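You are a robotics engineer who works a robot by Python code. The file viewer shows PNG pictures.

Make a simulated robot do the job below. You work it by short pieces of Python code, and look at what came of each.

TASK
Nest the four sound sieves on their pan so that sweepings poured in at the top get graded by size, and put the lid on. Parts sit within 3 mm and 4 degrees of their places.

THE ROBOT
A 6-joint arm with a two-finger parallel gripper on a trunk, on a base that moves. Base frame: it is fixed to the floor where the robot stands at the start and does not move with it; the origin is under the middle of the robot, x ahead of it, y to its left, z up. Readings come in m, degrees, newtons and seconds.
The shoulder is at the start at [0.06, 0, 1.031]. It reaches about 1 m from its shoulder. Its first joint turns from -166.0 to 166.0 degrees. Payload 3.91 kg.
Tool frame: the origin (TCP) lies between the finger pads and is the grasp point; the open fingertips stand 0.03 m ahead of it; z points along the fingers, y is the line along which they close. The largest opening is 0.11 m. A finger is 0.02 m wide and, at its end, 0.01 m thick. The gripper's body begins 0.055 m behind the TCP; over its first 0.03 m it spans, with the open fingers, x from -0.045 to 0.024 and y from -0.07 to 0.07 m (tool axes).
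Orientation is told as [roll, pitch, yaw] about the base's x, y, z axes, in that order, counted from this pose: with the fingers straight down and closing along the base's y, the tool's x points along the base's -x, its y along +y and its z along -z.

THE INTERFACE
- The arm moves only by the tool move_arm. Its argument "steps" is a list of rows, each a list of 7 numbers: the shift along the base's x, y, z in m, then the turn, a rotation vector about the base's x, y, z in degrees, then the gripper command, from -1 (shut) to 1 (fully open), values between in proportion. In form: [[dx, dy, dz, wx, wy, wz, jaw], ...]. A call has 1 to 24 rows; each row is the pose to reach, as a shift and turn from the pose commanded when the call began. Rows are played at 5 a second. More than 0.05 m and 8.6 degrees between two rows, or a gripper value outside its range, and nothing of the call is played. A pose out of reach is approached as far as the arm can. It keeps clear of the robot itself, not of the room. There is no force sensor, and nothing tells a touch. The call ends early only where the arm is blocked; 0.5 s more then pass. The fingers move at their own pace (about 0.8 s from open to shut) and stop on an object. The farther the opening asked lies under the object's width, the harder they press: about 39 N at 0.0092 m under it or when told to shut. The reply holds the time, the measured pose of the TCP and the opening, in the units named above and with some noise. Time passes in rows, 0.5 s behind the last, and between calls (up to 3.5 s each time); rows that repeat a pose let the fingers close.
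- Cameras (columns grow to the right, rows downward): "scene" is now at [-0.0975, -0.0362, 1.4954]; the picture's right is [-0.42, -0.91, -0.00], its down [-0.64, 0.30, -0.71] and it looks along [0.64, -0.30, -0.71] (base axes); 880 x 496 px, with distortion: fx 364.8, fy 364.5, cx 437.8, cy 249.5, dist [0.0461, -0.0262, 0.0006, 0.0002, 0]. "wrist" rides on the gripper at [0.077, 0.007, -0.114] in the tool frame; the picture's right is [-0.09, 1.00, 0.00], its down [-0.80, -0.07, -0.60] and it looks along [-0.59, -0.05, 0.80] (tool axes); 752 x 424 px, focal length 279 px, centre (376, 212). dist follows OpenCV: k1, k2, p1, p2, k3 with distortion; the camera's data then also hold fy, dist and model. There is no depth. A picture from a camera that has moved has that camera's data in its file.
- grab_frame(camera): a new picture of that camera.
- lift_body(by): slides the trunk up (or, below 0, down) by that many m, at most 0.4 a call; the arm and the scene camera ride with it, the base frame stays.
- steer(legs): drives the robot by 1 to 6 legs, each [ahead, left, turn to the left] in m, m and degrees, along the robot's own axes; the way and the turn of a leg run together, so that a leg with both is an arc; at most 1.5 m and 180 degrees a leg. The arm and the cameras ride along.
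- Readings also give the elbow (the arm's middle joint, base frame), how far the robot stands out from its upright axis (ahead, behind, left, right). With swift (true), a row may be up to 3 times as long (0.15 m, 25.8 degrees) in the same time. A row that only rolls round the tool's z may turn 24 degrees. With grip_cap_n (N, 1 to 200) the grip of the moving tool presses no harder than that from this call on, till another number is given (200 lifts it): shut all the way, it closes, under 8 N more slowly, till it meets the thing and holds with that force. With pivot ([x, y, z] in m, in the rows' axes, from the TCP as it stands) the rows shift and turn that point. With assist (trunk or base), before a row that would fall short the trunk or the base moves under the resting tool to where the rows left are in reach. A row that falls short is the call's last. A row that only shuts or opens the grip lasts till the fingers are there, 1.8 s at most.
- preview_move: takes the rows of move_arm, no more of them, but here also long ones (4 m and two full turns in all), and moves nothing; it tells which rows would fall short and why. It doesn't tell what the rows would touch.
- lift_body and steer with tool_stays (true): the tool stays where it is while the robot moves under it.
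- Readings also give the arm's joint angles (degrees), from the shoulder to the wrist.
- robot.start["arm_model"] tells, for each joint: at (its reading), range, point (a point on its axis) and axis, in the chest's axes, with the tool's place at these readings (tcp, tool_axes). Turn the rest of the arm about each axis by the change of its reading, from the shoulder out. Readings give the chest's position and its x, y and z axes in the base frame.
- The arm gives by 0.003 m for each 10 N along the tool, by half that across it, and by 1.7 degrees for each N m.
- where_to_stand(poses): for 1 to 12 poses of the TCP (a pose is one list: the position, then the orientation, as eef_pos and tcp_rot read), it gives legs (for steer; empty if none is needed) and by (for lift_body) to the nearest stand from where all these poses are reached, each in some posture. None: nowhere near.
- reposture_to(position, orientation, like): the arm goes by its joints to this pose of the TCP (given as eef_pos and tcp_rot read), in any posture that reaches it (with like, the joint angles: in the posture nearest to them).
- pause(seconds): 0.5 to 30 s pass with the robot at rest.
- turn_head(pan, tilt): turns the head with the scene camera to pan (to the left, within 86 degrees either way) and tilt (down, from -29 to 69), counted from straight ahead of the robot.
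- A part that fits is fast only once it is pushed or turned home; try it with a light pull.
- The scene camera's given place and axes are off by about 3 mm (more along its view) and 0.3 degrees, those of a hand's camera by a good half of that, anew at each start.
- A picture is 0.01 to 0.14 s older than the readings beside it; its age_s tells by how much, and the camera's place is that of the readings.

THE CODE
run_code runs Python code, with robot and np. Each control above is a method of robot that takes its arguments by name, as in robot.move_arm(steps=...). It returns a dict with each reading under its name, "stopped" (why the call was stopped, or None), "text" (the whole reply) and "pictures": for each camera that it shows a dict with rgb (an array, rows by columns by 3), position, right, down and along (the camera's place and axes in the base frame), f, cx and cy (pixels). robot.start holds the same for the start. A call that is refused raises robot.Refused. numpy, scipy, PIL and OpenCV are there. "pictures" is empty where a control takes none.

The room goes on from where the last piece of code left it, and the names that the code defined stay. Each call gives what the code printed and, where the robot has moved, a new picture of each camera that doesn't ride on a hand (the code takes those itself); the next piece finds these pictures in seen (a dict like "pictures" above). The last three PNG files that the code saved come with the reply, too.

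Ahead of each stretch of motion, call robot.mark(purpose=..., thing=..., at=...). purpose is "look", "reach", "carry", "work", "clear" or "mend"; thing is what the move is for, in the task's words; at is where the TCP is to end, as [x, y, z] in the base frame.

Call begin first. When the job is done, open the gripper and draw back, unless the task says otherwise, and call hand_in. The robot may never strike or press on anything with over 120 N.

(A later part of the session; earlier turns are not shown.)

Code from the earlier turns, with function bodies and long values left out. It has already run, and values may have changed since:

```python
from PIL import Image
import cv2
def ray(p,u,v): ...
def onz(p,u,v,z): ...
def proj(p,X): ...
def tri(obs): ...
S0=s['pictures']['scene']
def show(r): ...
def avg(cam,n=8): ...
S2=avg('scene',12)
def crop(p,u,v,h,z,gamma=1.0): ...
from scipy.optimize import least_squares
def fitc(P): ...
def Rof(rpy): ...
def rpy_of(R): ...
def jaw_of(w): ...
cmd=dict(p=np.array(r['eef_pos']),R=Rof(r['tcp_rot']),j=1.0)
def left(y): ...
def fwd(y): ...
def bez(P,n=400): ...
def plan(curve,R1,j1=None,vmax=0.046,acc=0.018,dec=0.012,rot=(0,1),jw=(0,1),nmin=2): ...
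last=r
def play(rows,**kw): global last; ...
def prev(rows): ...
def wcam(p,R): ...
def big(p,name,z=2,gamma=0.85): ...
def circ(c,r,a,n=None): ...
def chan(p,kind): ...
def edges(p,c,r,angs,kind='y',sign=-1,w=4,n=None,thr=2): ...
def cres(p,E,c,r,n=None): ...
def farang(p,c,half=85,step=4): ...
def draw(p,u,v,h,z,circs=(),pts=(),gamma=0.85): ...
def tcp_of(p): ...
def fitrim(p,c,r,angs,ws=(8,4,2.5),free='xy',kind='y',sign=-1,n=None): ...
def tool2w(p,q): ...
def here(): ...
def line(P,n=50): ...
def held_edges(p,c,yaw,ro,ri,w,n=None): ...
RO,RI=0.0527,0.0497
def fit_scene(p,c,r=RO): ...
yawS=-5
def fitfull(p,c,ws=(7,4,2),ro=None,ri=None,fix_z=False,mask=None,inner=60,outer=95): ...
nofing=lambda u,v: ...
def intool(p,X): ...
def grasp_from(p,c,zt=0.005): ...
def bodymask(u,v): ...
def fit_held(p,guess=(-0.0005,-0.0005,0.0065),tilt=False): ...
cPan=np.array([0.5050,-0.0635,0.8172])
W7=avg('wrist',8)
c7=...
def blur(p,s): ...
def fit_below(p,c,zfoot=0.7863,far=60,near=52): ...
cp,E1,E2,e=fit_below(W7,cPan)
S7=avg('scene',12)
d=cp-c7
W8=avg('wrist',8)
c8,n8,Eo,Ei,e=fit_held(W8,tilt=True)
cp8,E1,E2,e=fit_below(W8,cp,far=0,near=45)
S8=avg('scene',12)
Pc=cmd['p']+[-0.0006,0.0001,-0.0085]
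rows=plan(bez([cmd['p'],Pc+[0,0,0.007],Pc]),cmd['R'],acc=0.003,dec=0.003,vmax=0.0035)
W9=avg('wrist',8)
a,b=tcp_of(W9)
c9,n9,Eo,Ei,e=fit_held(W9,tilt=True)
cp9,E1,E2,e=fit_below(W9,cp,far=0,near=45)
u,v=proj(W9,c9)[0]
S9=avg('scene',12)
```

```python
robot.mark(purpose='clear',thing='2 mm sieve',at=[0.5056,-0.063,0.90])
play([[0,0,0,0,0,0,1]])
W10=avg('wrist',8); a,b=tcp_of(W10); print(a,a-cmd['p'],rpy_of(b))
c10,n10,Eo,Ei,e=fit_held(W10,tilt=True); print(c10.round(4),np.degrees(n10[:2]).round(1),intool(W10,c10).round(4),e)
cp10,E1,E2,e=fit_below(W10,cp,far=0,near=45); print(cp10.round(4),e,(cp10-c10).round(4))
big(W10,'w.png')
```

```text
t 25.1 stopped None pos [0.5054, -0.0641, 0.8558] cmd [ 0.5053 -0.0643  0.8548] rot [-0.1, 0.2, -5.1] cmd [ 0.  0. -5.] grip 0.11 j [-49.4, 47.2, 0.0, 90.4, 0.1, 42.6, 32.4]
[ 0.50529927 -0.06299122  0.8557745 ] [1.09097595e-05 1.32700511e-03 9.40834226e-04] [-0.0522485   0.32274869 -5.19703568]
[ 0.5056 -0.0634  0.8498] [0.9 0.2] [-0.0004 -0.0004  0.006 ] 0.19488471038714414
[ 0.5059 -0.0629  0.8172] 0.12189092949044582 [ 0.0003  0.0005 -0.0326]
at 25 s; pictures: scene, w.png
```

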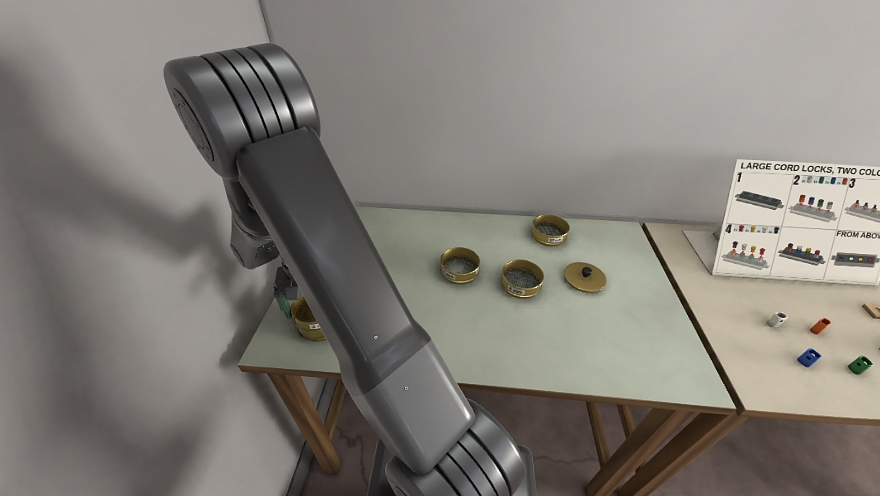

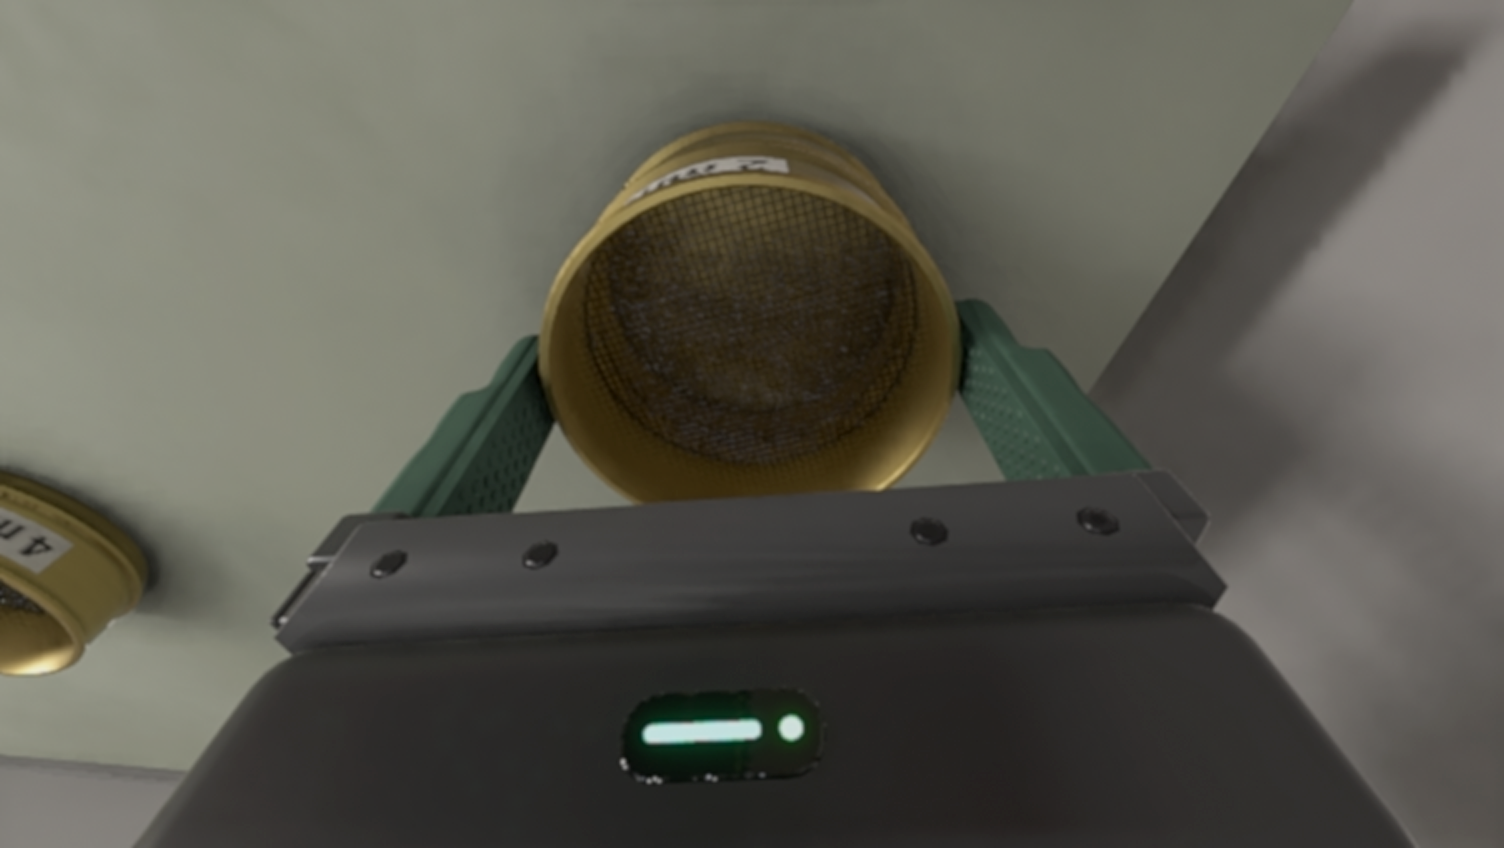

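```python
def hop(P,up=0.048,top=None,down=0.012,via=None):
    """straight up, an arc, and straight down to P"""
    p0=cmd['p']; P=np.array(P,float); a=p0+[0,0,up]; b=P+[0,0,down]
    top=max(a[2],b[2])+0.03 if top is None else top
    mid=[a,[a[0],a[1],top]]+([via] if via is not None else [])+[[b[0],b[1],top],b]
    return np.vstack([np.linspace(p0,a,30)[:-1],bez(mid),np.linspace(b,P,20)[1:]])
OFF=np.array([0.0003,0.001,0.0008])
top1=np.array([0.5056,-0.0633,0.8498])
cD=np.array([0.4773,-0.5755,0.8226]); yawD=-25
Ph=cD+[0,0,0.0435]+0.0006*left(yawD)-OFF
rows=plan(hop(Ph,top=0.94),Rof([0,0,yawD]),acc=0.009,dec=0.008,rot=(0.15,0.92)); print(np.round(rows,3)[:,[0,1,2,5]]); prev(rows)
robot.mark(purpose='reach',thing='4 mm sieve',at=[cD[0],cD[1],0.828])
play(rows)
W11=avg('wrist',8); big(W11,'w.png'); a,b=tcp_of(W11); print(a,a-cmd['p'],rpy_of(b))
c,Eo,Ei,e=fitfull(W11,cD,ws=(6,3,2),outer=110); print('D',c.round(4),e,intool(W11,c).round(4)); cD=c
```

```text
[[ 0.0000e+00  0.0000e+00  9.0000e-03 -0.0000e+00]
 [ 0.0000e+00  0.0000e+00  2.6000e-02 -0.0000e+00]
 [-0.0000e+00 -1.0000e-03  5.1000e-02 -0.0000e+00]
 [-2.0000e-03 -3.3000e-02  6.2000e-02 -0.0000e+00]
 [-4.0000e-03 -7.5000e-02  6.8000e-02 -4.2400e-01]
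 [-6.0000e-03 -1.1800e-01  7.1000e-02 -1.7550e+00]
 [-9.0000e-03 -1.6200e-01  7.3000e-02 -3.7870e+00]
 [-1.1000e-02 -2.0500e-01  7.3000e-02 -6.3080e+00]
 [-1.4000e-02 -2.4900e-01  7.3000e-02 -9.1060e+00]
 [-1.6000e-02 -2.9200e-01  7.1000e-02 -1.1971e+01]
 [-1.8000e-02 -3.3600e-01  6.9000e-02 -1.4689e+01]
 [-2.1000e-02 -3.7900e-01  6.5000e-02 -1.7050e+01]
 [-2.3000e-02 -4.2200e-01  6.0000e-02 -1.8842e+01]
 [-2.5000e-02 -4.5900e-01  5.3000e-02 -1.9773e+01]
 [-2.7000e-02 -4.8800e-01  4.4000e-02 -2.0000e+01]
 [-2.8000e-02 -5.0700e-01  3.2000e-02 -2.0000e+01]
 [-2.8000e-02 -5.1200e-01  1.8000e-02 -2.0000e+01]
 [-2.8000e-02 -5.1200e-01  1.0000e-02 -2.0000e+01]]
18 every row is in reach
t 29.7 stopped None pos [0.4811, -0.5754, 0.8641] cmd [ 0.4773 -0.576   0.8653] rot [0.0, 0.0, -24.9] cmd [  0.   0. -25.] grip 0.11 j [9.4, 51.4, 0.0, 78.0, 0.0, 50.5, -6.7]
[ 0.47825043 -0.57599558  0.86634882] [ 9.96855794e-04 -3.93673146e-05  1.04881707e-03] [  0.03964401   0.03451697 -24.92312777]
D [ 0.4749 -0.575   0.824 ] 0.2121304299774687 [ 0.0034 -0.0005  0.0423]
at 30 s; pictures: scene, w.png
```

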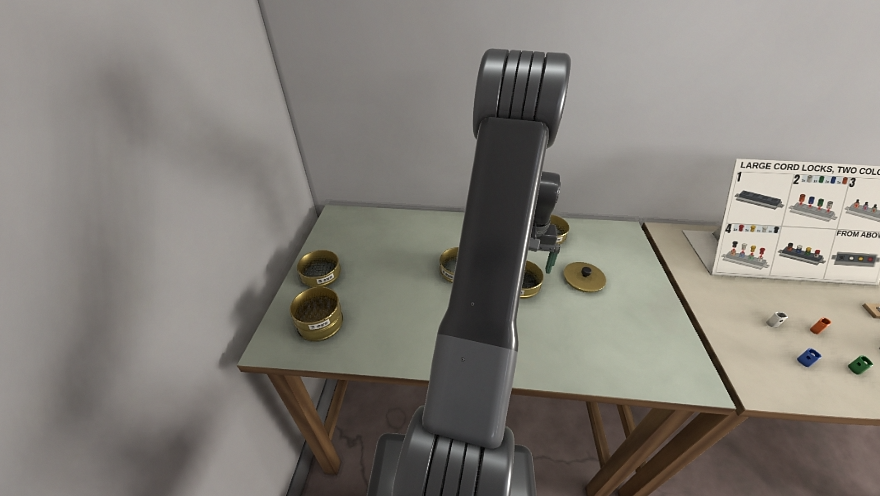

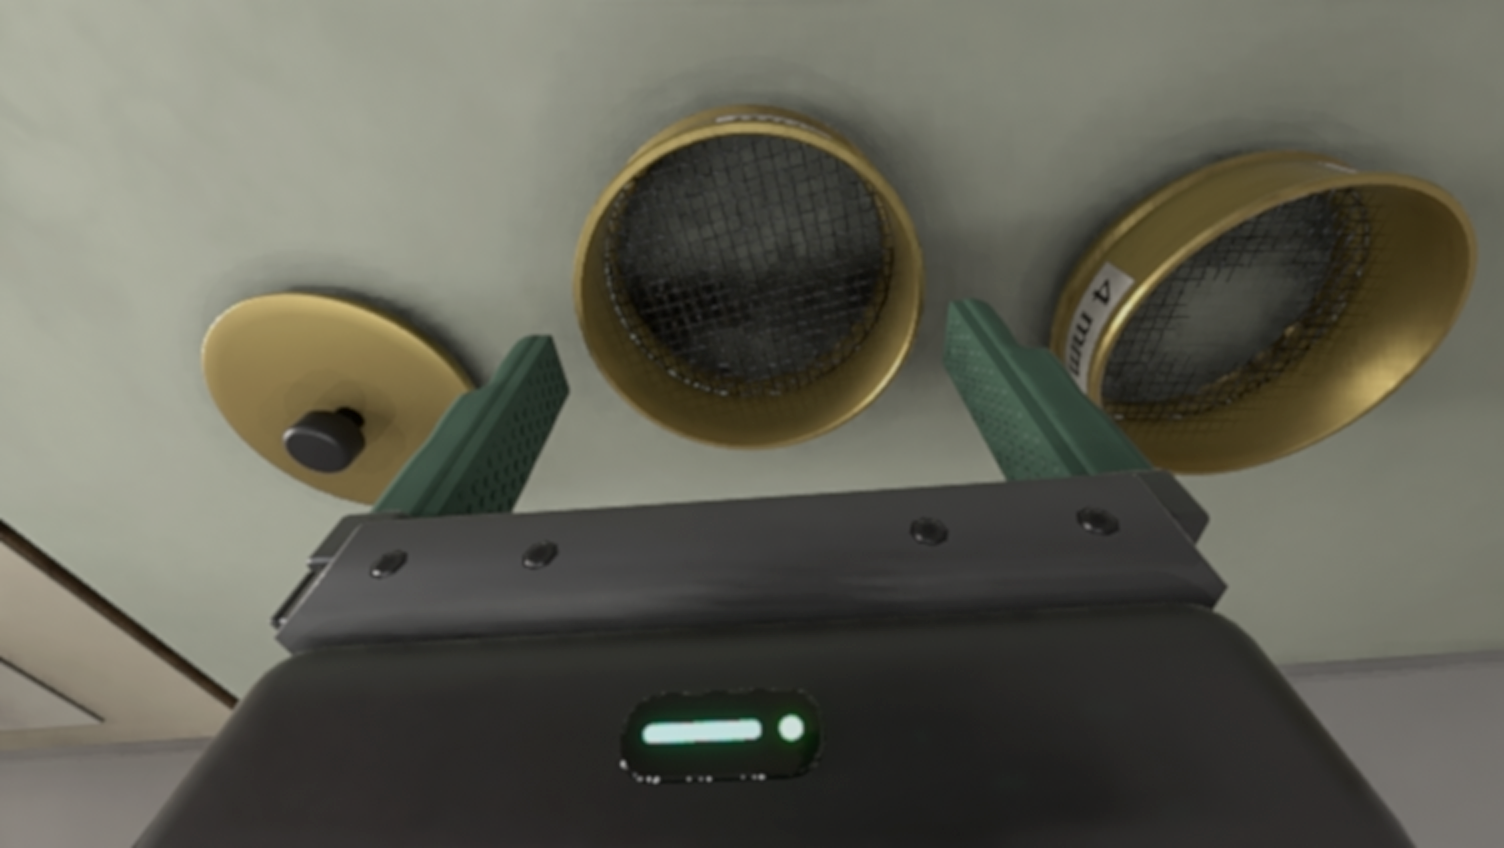

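```python
def grasp(W,c,zt=0.005):
    d=grasp_from(W,c,zt); print('d',d.round(4))
    Pc=cmd['p']+d; h=-d[2]
    rows=plan(bez([cmd['p'],Pc+[0,0,h-0.002],Pc+[0,0,h-0.006],Pc]),cmd['R'],cmd['j'],acc=0.006,dec=0.006,vmax=0.011)
    rows+=[rows[-1][:6]+[-1]]
    play(rows)
    W=avg('wrist',8); big(W,'w.png'); a,b=tcp_of(W); print(a.round(4),(a-cmd['p']).round(4),rpy_of(b).round(2))
    return W
W12=grasp(W11,cD)
c12,n,Eo,Ei,e=fit_held(W12,tilt=True); print(c12.round(4),np.degrees(n[:2]).round(1),intool(W12,c12).round(4),e)
```

```text
d [-0.0035  0.0018 -0.0373]
t 32.3 stopped None pos [0.4736, -0.5755, 0.829] cmd [ 0.4737 -0.5742  0.828 ] rot [0.0, 0.3, -24.8] cmd [  0.   0. -25.] grip 0.1041 j [9.7, 54.7, 0.0, 79.2, 0.1, 46.2, -7.1]
[ 0.4736 -0.5742  0.8295] [-0.0001 -0.0001  0.0015] [  0.1    0.09 -24.92]
[ 0.4749 -0.5754  0.8239] [1.3 0. ] [-0.0017 -0.0005  0.0056] 0.17682039768826288
at 32 s; pictures: scene, w.png
```

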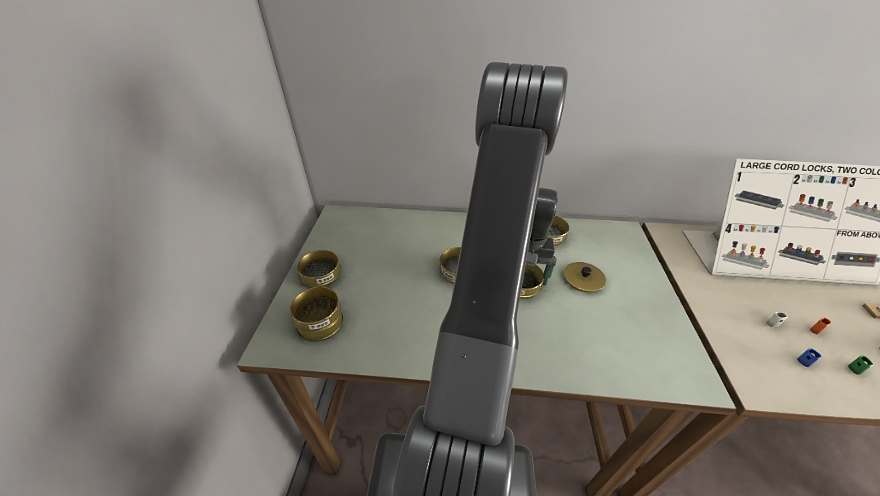

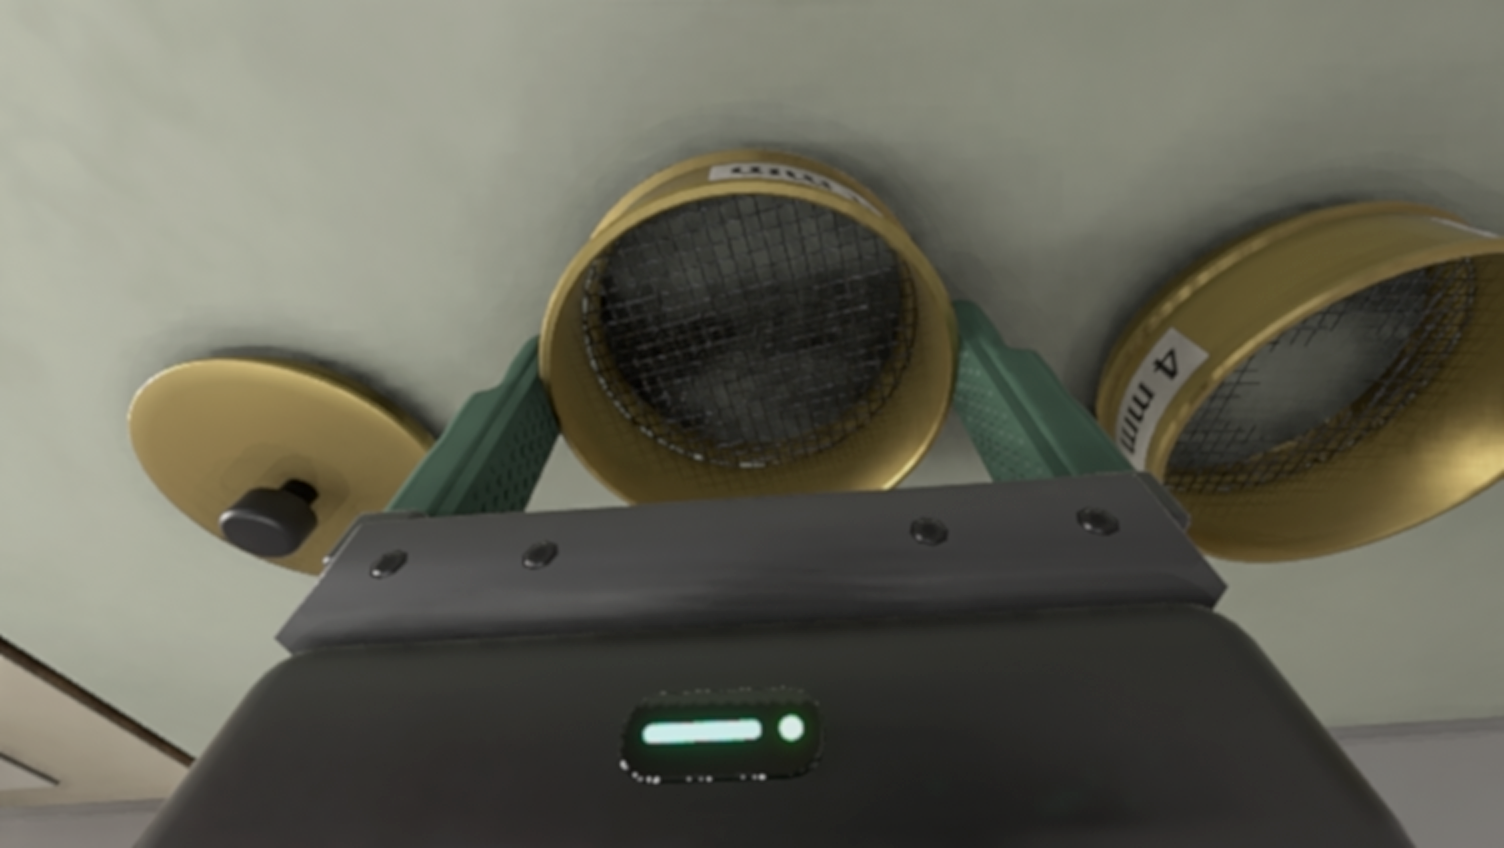

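```python
seat1=np.array([0.5053,-0.0643,0.8548]); hold1=np.array([-0.0002,-0.0004,0.0056]); PITCH=0.0325
RS=Rof([0,0,yawS])
def seat_cmd(k,hold): return seat1+[0,0,PITCH*(k-1)]+RS@(hold1-hold)
def measure(W,top,tilt=True):
    c,n,Eo,Ei,e=fit_held(W,tilt=tilt); print('held',c.round(4),np.degrees(n[:2]).round(1),intool(W,c).round(4),round(e,2))
    cp,E1,E2,e=fit_below(W,top,far=0,near=38); print('foot of the pan',cp.round(4),round(e,2),'foot - held',(cp-c).round(4))
    return c,n,cp,E2
Ph=seat_cmd(2,intool(W12,c12))+[0,0,0.015]; print(Ph)
rows=plan(hop(Ph,top=0.955),RS,acc=0.009,dec=0.007,rot=(0.12,0.9)); print(np.round(np.array(rows)[:,:3]+cmd['p'],3).tolist())
robot.mark(purpose='carry',thing='4 mm sieve onto the 2 mm sieve',at=[0.504,-0.063,0.888])
play(rows)
W13=avg('wrist',8); a,b=tcp_of(W13); print(a.round(4),(a-cmd['p']).round(4),rpy_of(b).round(2))
c13,n,cp13,E2=measure(W13,top1)
u,v=proj(W13,c13)[0]
Image.fromarray(draw(W13,u,v-25,120,5,[(cp13,RO)],[E2])).save('a.png')
S=avg('scene',12); Image.fromarray(crop(S,308,303,40,10,0.8)).save('b.png')
```

```text
[ 0.50381646 -0.06404059  0.90231204]
[[0.474, -0.574, 0.837], [0.474, -0.574, 0.855], [0.474, -0.573, 0.881], [0.475, -0.548, 0.904], [0.478, -0.506, 0.918], [0.48, -0.462, 0.927], [0.483, -0.417, 0.933], [0.486, -0.372, 0.937], [0.488, -0.327, 0.94], [0.491, -0.281, 0.941], [0.494, -0.236, 0.941], [0.496, -0.191, 0.94], [0.499, -0.15, 0.937], [0.501, -0.115, 0.933], [0.502, -0.088, 0.928], [0.504, -0.069, 0.921], [0.504, -0.064, 0.909], [0.504, -0.064, 0.902]]
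t 36.9 stopped None pos [0.5026, -0.062, 0.9028] cmd [ 0.5038 -0.064   0.9023] rot [-0.2, 0.4, -4.8] cmd [ 0.  0. -5.] grip 0.1041 j [-49.7, 41.8, 0.0, 89.6, 0.1, 48.9, 32.3]
[ 0.5031 -0.063   0.9046] [-0.0007  0.001   0.0022] [-0.1   0.42 -4.87]
held [ 0.5047 -0.0636  0.899 ] [1.4 0.5] [-0.0017 -0.0004  0.0056] 0.19
foot of the pan [ 0.5061 -0.0647  0.8498] 0.09 foot - held [ 0.0014 -0.0011 -0.0492]
at 37 s; pictures: scene, a.png, b.png
```

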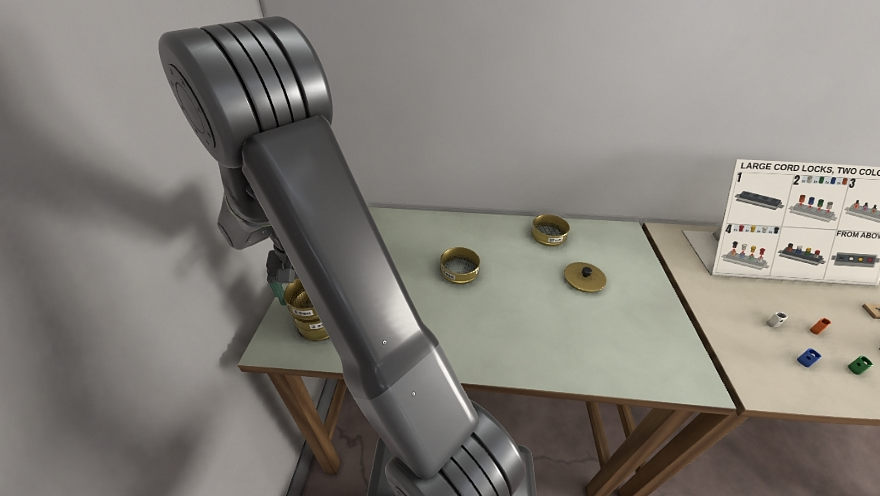

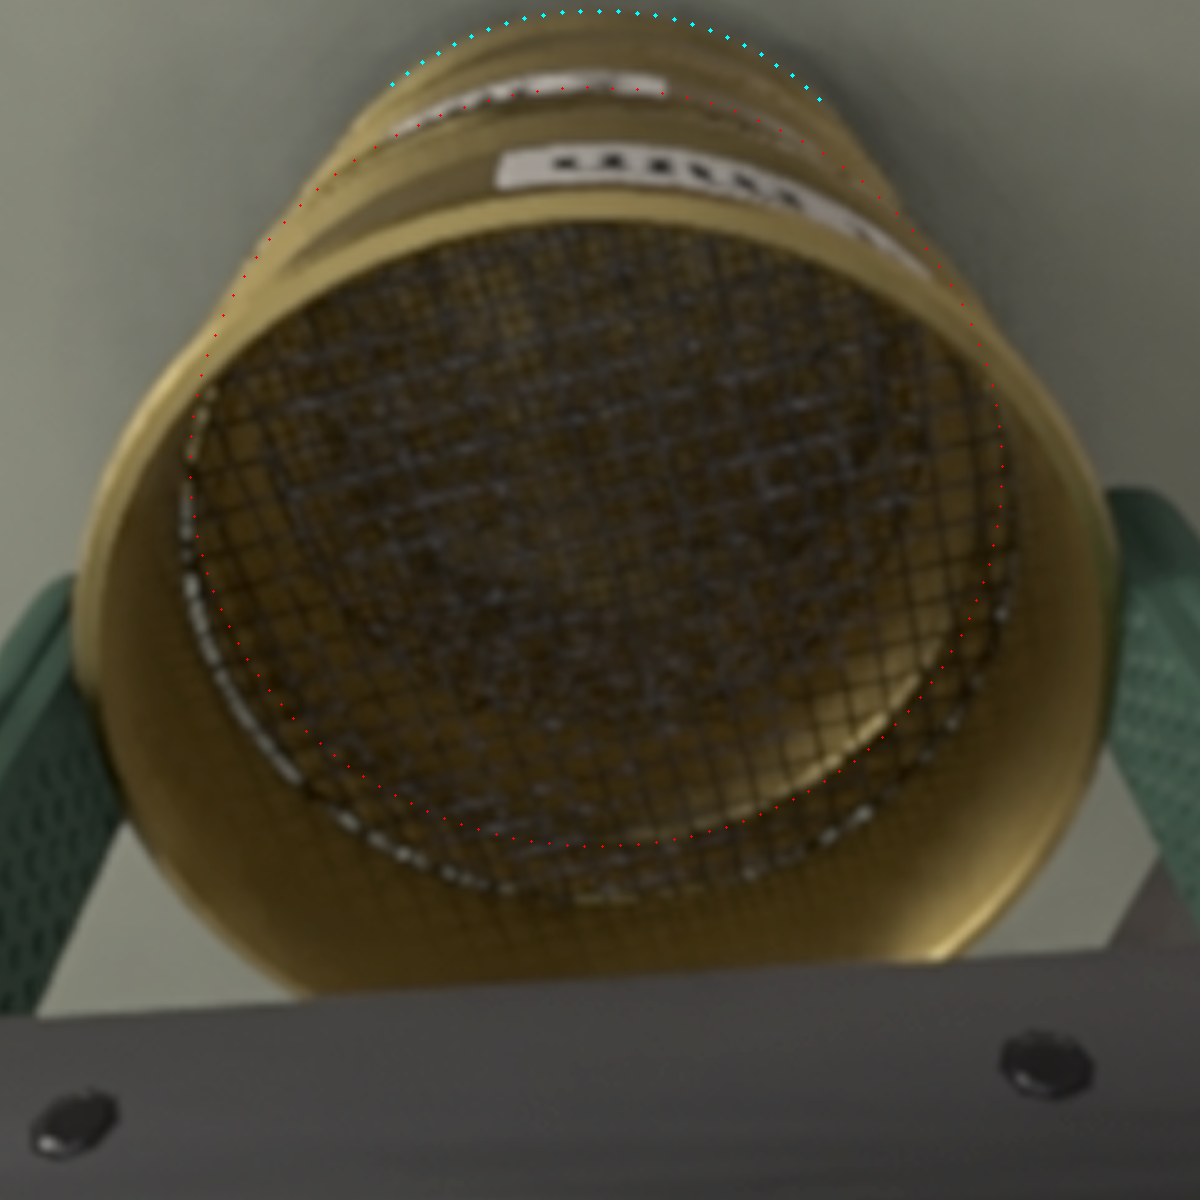

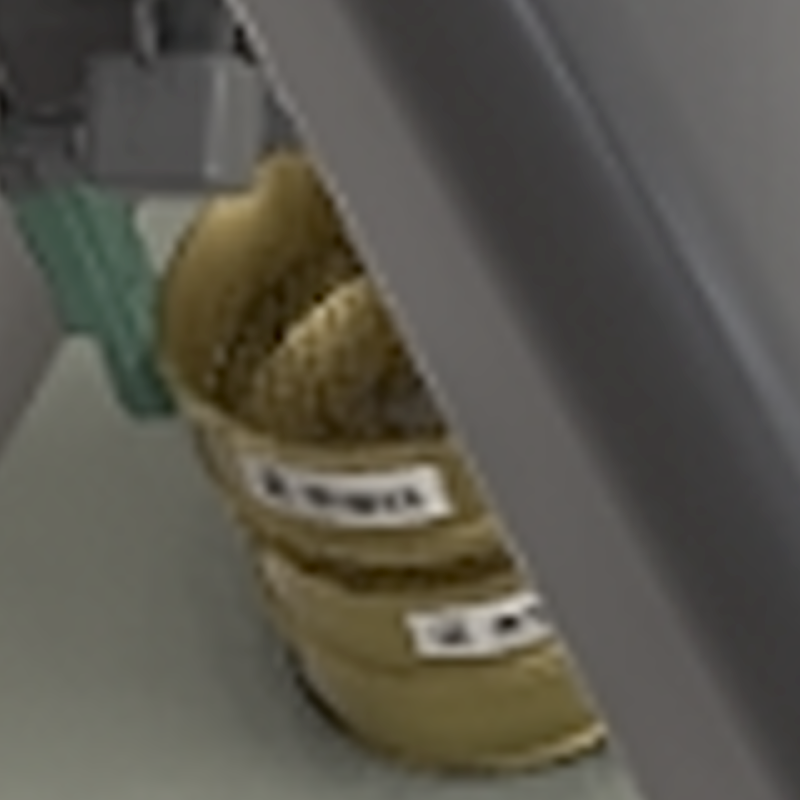

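```python
def lower(d):
    d=np.array(d); Pc=cmd['p']+d; h=-d[2]
    rows=plan(bez([cmd['p'],Pc+[0,0,h-0.001],Pc+[0,0,h-0.004],Pc]),cmd['R'],acc=0.004,dec=0.003,vmax=0.005)
    play(rows)
    W=avg('wrist',8); a,b=tcp_of(W); print(a.round(4),(a-cmd['p']).round(4),rpy_of(b).round(2))
    return W
def views(W,c,vs=303):
    u,v=proj(W,c)[0]; S=avg('scene',12)
    Image.fromarray(np.hstack([draw(W,u,v-25,120,3.75),crop(S,308,vs,45,10,0.8)])).save('a.png'); return S
W14=lower([0.0008,-0.0013,-0.0153])
c14,n,cp14,E2=measure(W14,top1); S=views(W14,c14)
```

```text
t 38.0 stopped None pos [0.5049, -0.0647, 0.8866] cmd [ 0.5046 -0.0653  0.887 ] rot [-0.2, 0.3, -4.8] cmd [ 0.  0. -5.] grip 0.1041 j [-49.4, 43.6, 0.0, 89.9, 0.1, 46.7, 31.9]
[ 0.5059 -0.065   0.8882] [0.0013 0.0003 0.0012] [-0.16  0.38 -4.85]
held [ 0.5076 -0.0656  0.8827] [1.3 0.6] [-0.0017 -0.0005  0.0055] 0.19
foot of the pan [ 0.5067 -0.0646  0.8498] 0.1 foot - held [-0.0009  0.0011 -0.0329]
at 38 s; pictures: scene, a.png
```

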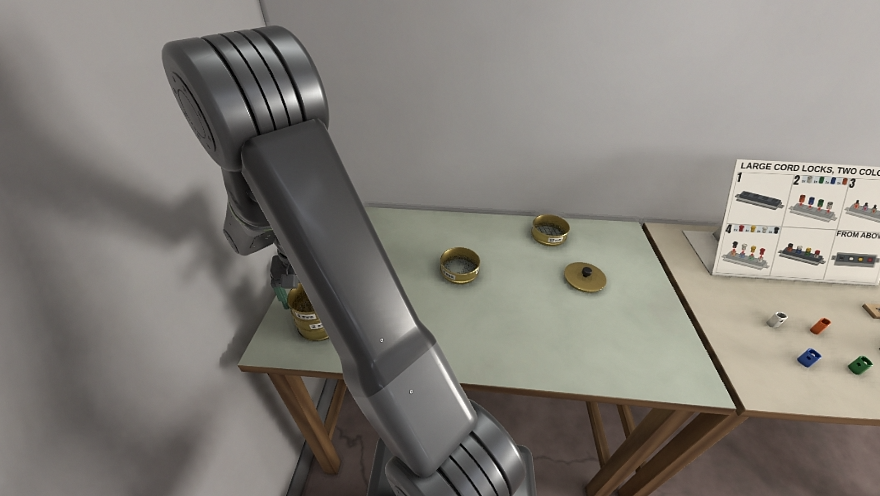

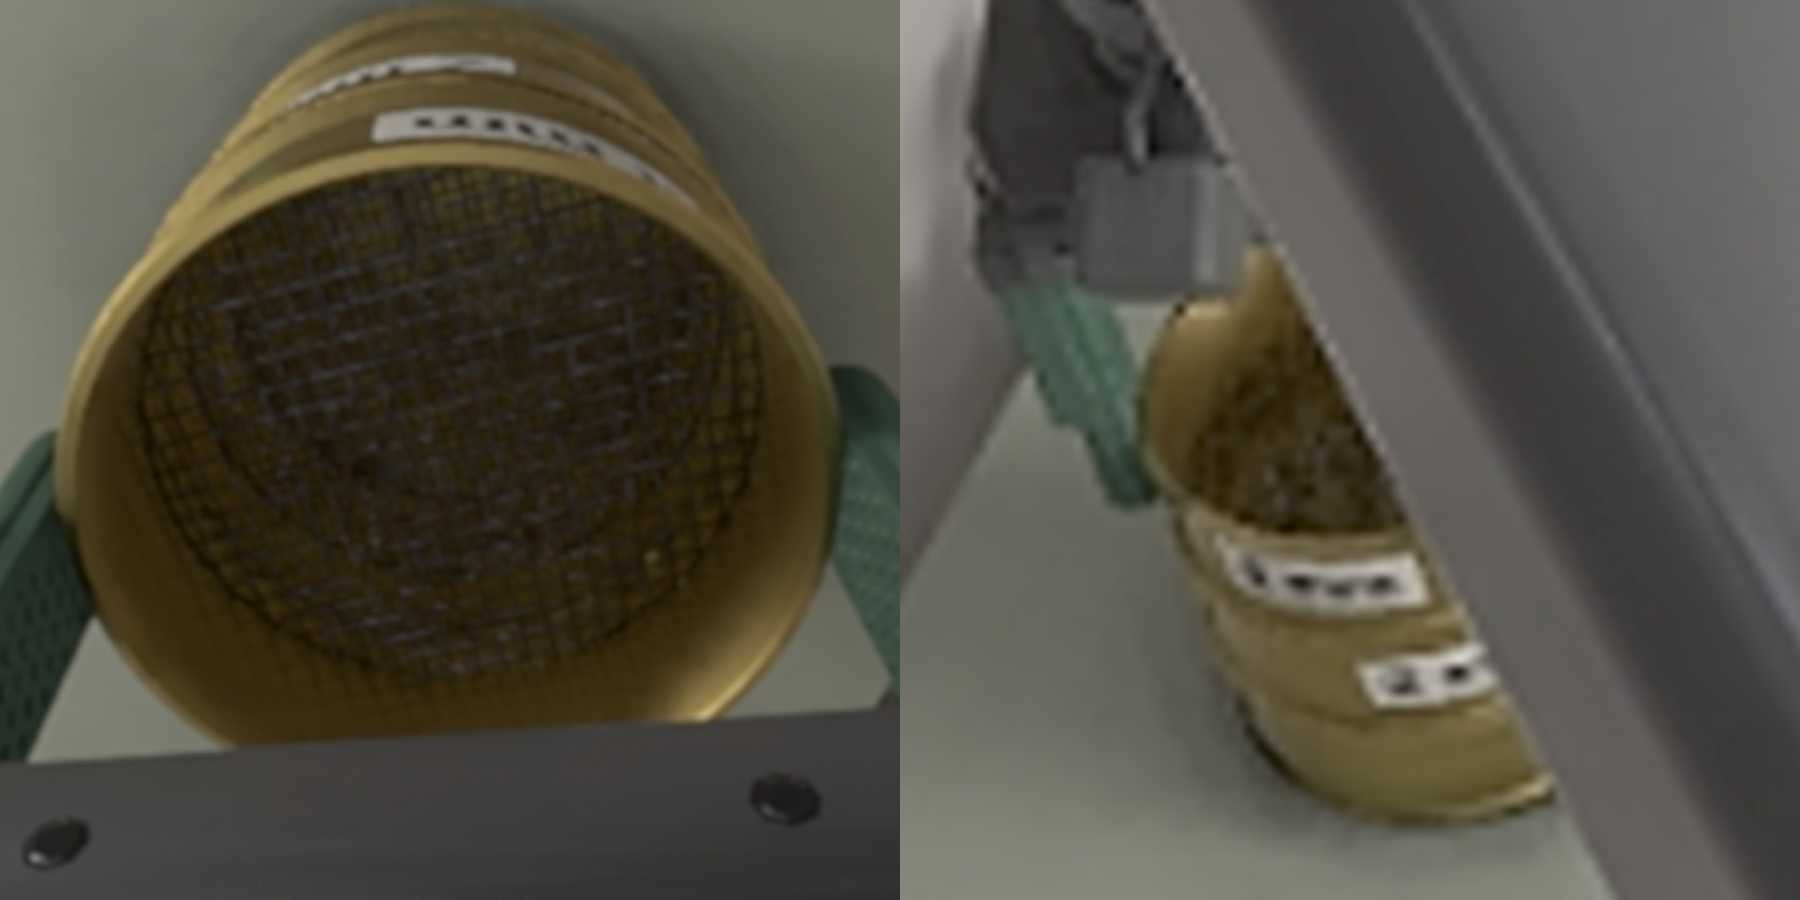

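```python
robot.mark(purpose='clear',thing='4 mm sieve',at=[0.505,-0.064,0.935])
play([[0,0,0,0,0,0,1]])
W15=avg('wrist',8); c15,n,cp15,E2=measure(W15,top1); top2=c15.copy()
L=left(-22.4); A_=fwd(-22.4)
Image.fromarray(np.hstack([crop(S2,315,430,66,6,0.6),crop(S2,310,190,66,6,0.7)])).save('a.png')
for uv in ((290,486),(305,450),(330,390)):
    q=onz(S2,*uv,0); print(uv,q.round(3),'l',(q@L).round(3))
print('corner',tri([(S0,311,190),(S2,317,212)]))
o,d=ray(S0,280,95); o2,d2=ray(S2,287,110)
t=np.linalg.solve(np.stack([d[:2],-d2[:2]],1),o2[:2]-o[:2]); q=o+t[0]*d; print(q,q@L,q@A_)
print('A l',np.array([0.6716,-0.075,0])@L,'table edge',np.array([0.4435,0.1157,0])@L)
```

```text
t 38.7 stopped None pos [0.5048, -0.0649, 0.8862] cmd [ 0.5046 -0.0653  0.887 ] rot [-0.3, -0.2, -4.7] cmd [ 0.  0. -5.] grip 0.1101 j [-49.5, 43.6, 0.0, 90.2, -0.3, 46.2, 32.4]
held [ 0.5069 -0.0653  0.8823] [1.  0.3] [-0.0016 -0.0004  0.0055] 0.2
foot of the pan [ 0.5062 -0.064   0.8498] 0.1 foot - held [-0.0006  0.0013 -0.0325]
(290, 486) [0.461 0.208 0.   ] l 0.368
(305, 450) [0.567 0.154 0.   ] l 0.358
(330, 390) [ 0.779  0.045 -0.   ] l 0.338
corner (array([ 0.98461024, -0.07692532,  0.77432028]), [array([0.5, 1.2]), array([-0.4, -1.2])])
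[ 0.99905959 -0.07217779  1.08432628] 0.3139803301142052 0.9511814004778898
A l 0.18658591223592058 table edge 0.2759746880002912
at 39 s; pictures: scene, a.png
```

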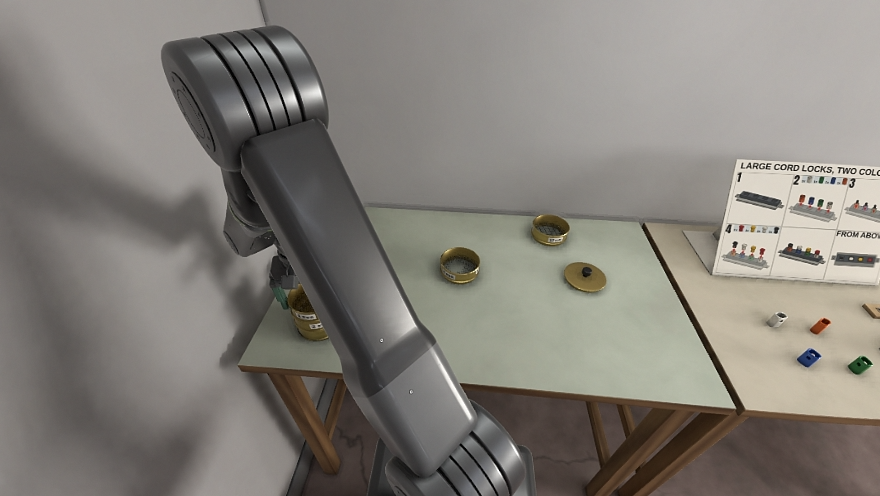

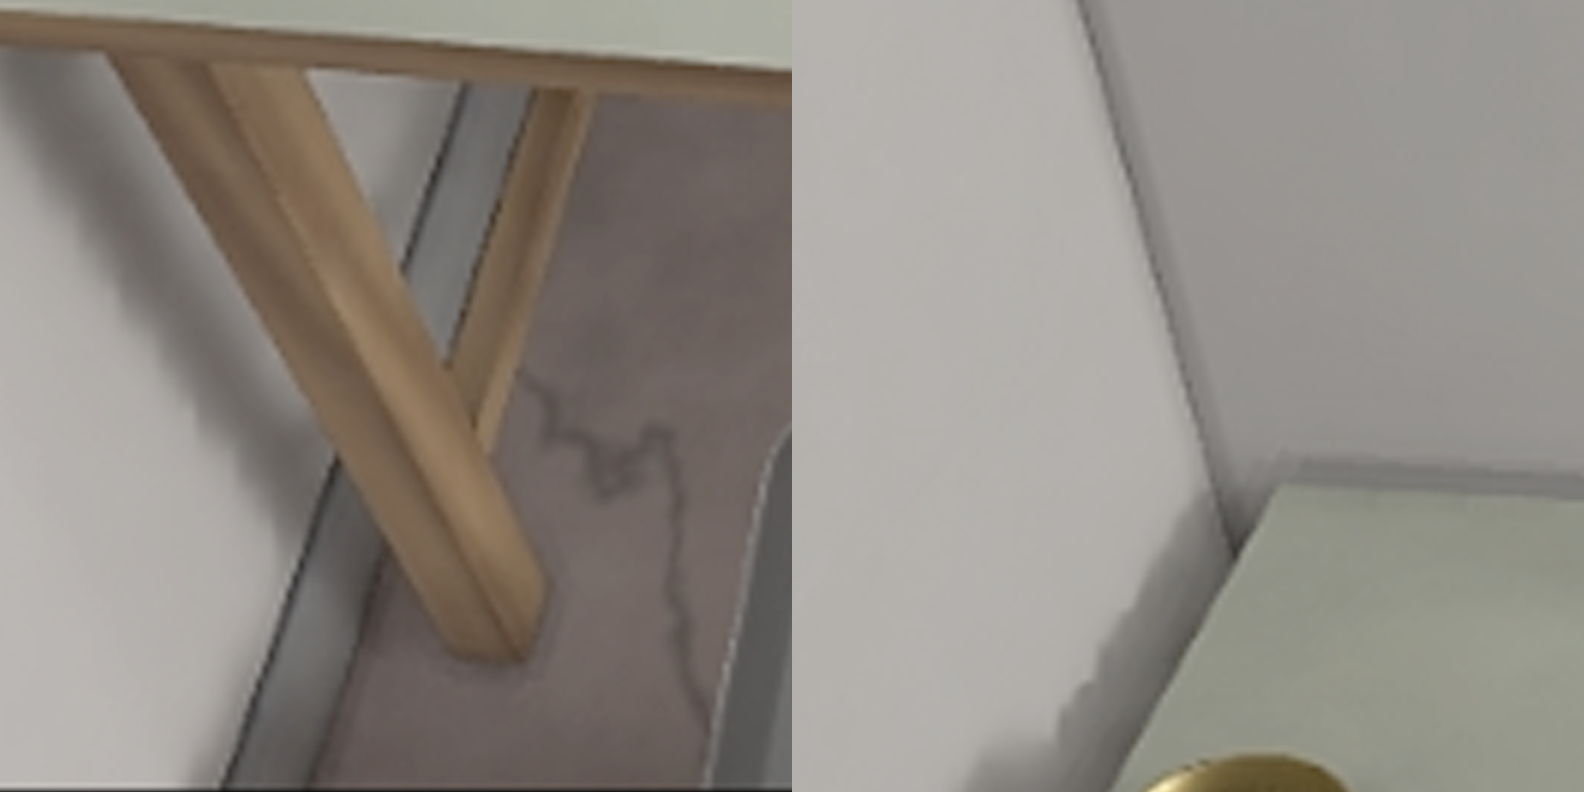

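```python
for uv in ((300.7,495.7),(313.2,456.5)):
    q=onz(S2,*uv,0); print(uv,q.round(3),'l',(q@L).round(3))
S=avg('scene',8)
Image.fromarray(crop(S,260,225,90,5,0.6)).save('a.png')
tcp=np.array(last['eef_pos'])
for uv in ((219,210),(226,232),(238,252),(270,275)):
    for z in (1.092,):
        o,d=ray(S,*uv); wc=tcp+[0,0,0.205]; t=(wc-o)@d; q=o+t*d
        print(uv,'nearest to the wrist centre',(q-wc).round(3),'l offset',((q-wc)@L).round(3))
```

```text
(300.7, 495.7) [0.42  0.173 0.   ] l 0.32
(313.2, 456.5) [0.535 0.125 0.   ] l 0.32
(219, 210) nearest to the wrist centre [-0.006  0.098  0.044] l offset 0.088
(226, 232) nearest to the wrist centre [-0.026  0.097  0.012] l offset 0.08
(238, 252) nearest to the wrist centre [-0.045  0.087 -0.02 ] l offset 0.063
(270, 275) nearest to the wrist centre [-0.071  0.048 -0.063] l offset 0.017
at 39 s; pictures: a.png
```

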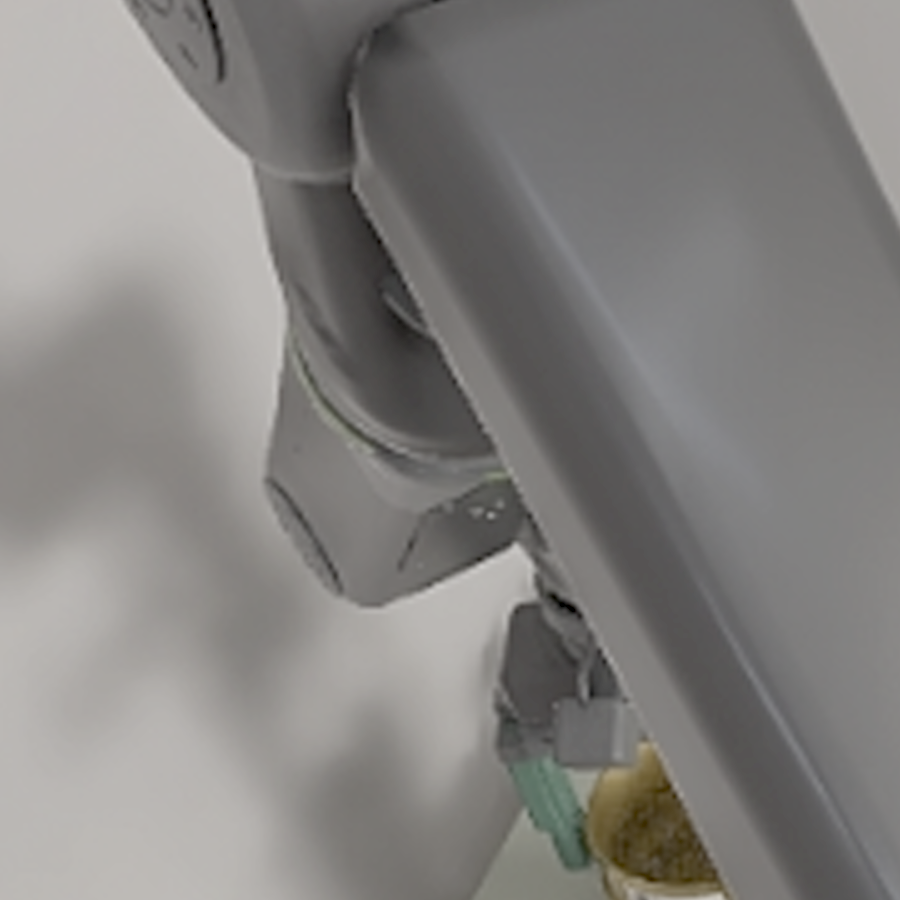

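```python
cA=np.array([0.6712,-0.0752,0.8226])
Ph=cA+[0,0,0.0435]+0.0006*left(yawS)-OFF
rows=plan(hop(Ph,top=0.955,down=0.02),RS,acc=0.009,dec=0.007,vmax=0.036); print(np.round(np.array(rows)[:,:3]+cmd['p'],3).tolist()); prev(rows)
robot.mark(purpose='reach',thing='8 mm sieve',at=[cA[0],cA[1],0.828])
play(rows)
W16=avg('wrist',8); big(W16,'w.png'); a,b=tcp_of(W16); print(a,a-cmd['p'],rpy_of(b))
c,Eo,Ei,e=fitfull(W16,cA,ws=(6,3,2),outer=110); print('A',c.round(4),e,intool(W16,c).round(4)); cA=c
```

```text
[[0.505, -0.065, 0.896], [0.505, -0.065, 0.914], [0.508, -0.066, 0.939], [0.543, -0.068, 0.946], [0.578, -0.07, 0.945], [0.613, -0.072, 0.938], [0.645, -0.074, 0.925], [0.665, -0.075, 0.906], [0.671, -0.076, 0.886], [0.671, -0.076, 0.872], [0.671, -0.076, 0.865]]
11 every row is in reach
t 41.4 stopped None pos [0.671, -0.0745, 0.8665] cmd [ 0.671  -0.0756  0.8653] rot [-0.3, -0.2, -4.6] cmd [ 0.  0. -5.] grip 0.1101 j [-41.9, 60.3, 0.0, 58.0, -0.3, 61.7, 24.6]
[ 0.67063819 -0.07461883  0.86803512] [-0.00031411  0.00098345  0.00273512] [-0.27803635 -0.07419597 -4.82755539]
A [ 0.6683 -0.0767  0.824 ] 0.19818672066871615 [ 0.0022 -0.0021  0.0441]
at 41 s; pictures: scene, w.png
```

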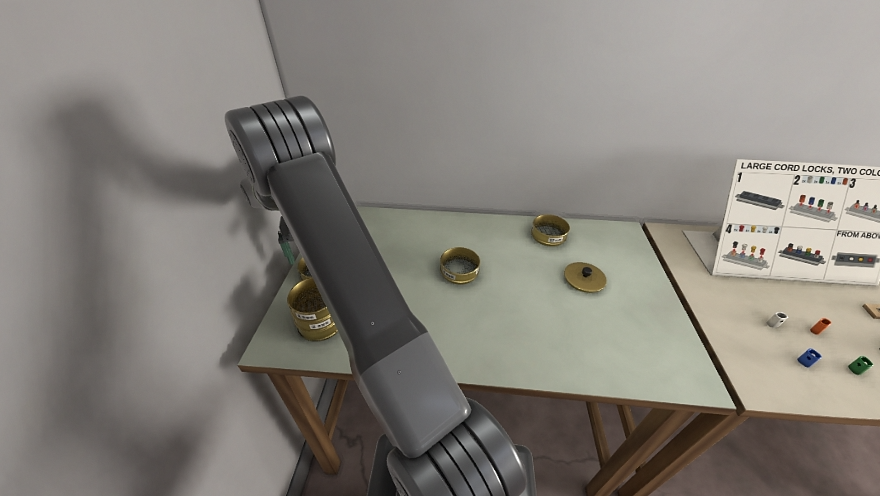

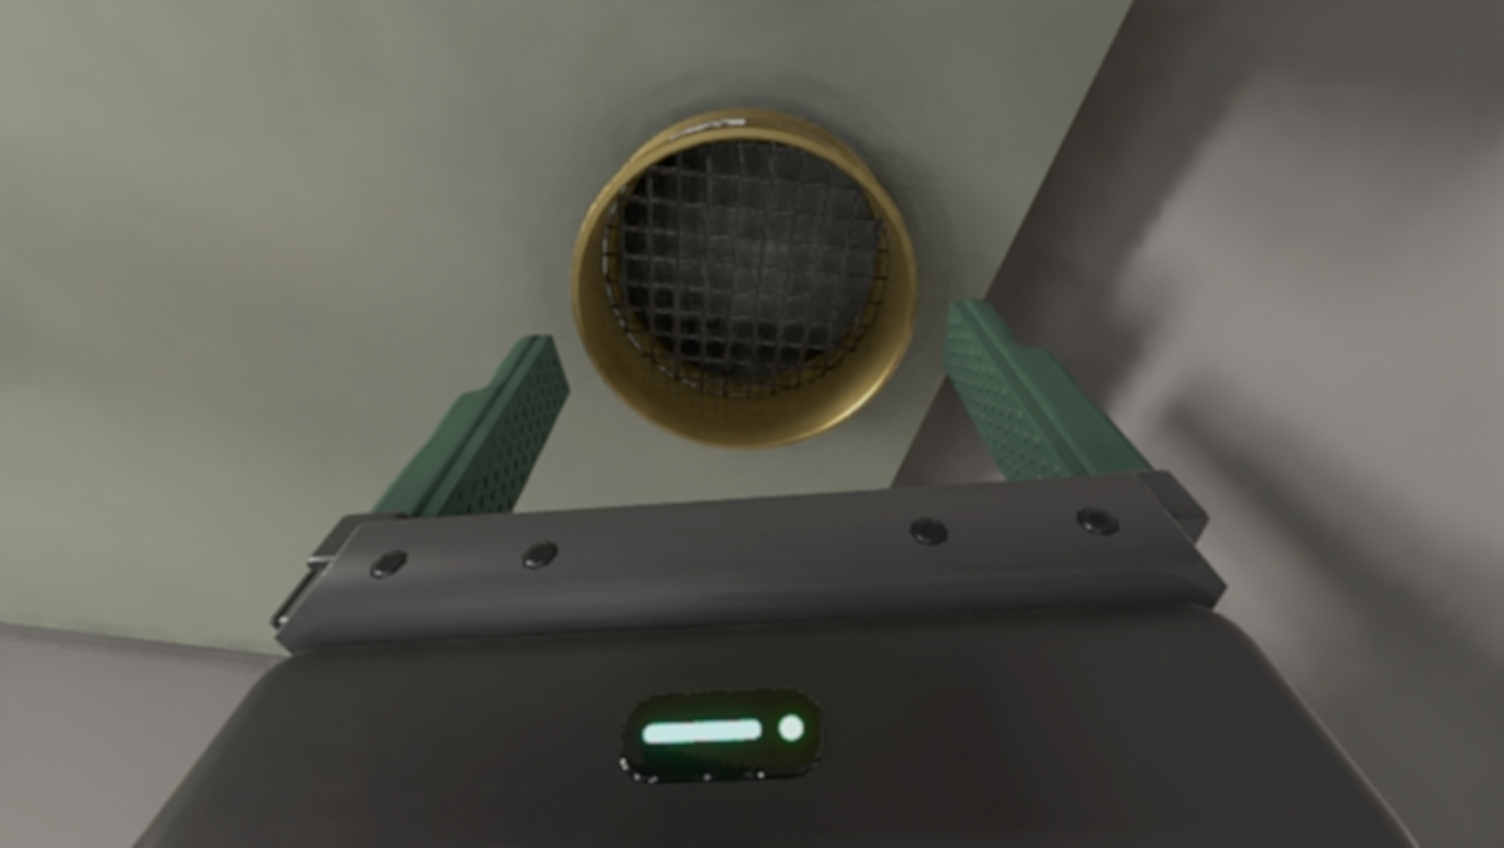

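```python
W17=grasp(W16,cA)
c17,n,Eo,Ei,e=fit_held(W17,tilt=True); print(c17.round(4),np.degrees(n[:2]).round(1),intool(W17,c17).round(4),e)
```

```text
d [-0.0027 -0.0015 -0.0391]
t 43.9 stopped None pos [0.6682, -0.0758, 0.827] cmd [ 0.6682 -0.0771  0.8262] rot [-0.2, -0.1, -4.6] cmd [ 0.  0. -5.] grip 0.1043 j [-41.8, 63.4, 0.0, 59.0, -0.2, 57.5, 24.4]
[ 0.6683 -0.076   0.8277] [0.0001 0.001  0.0014] [-0.16 -0.03 -4.79]
[ 0.6682 -0.0765  0.8238] [ 1.2 -0.1] [ 0.     -0.0004  0.0039] 0.20324149148270437
at 44 s; pictures: scene, w.png
```

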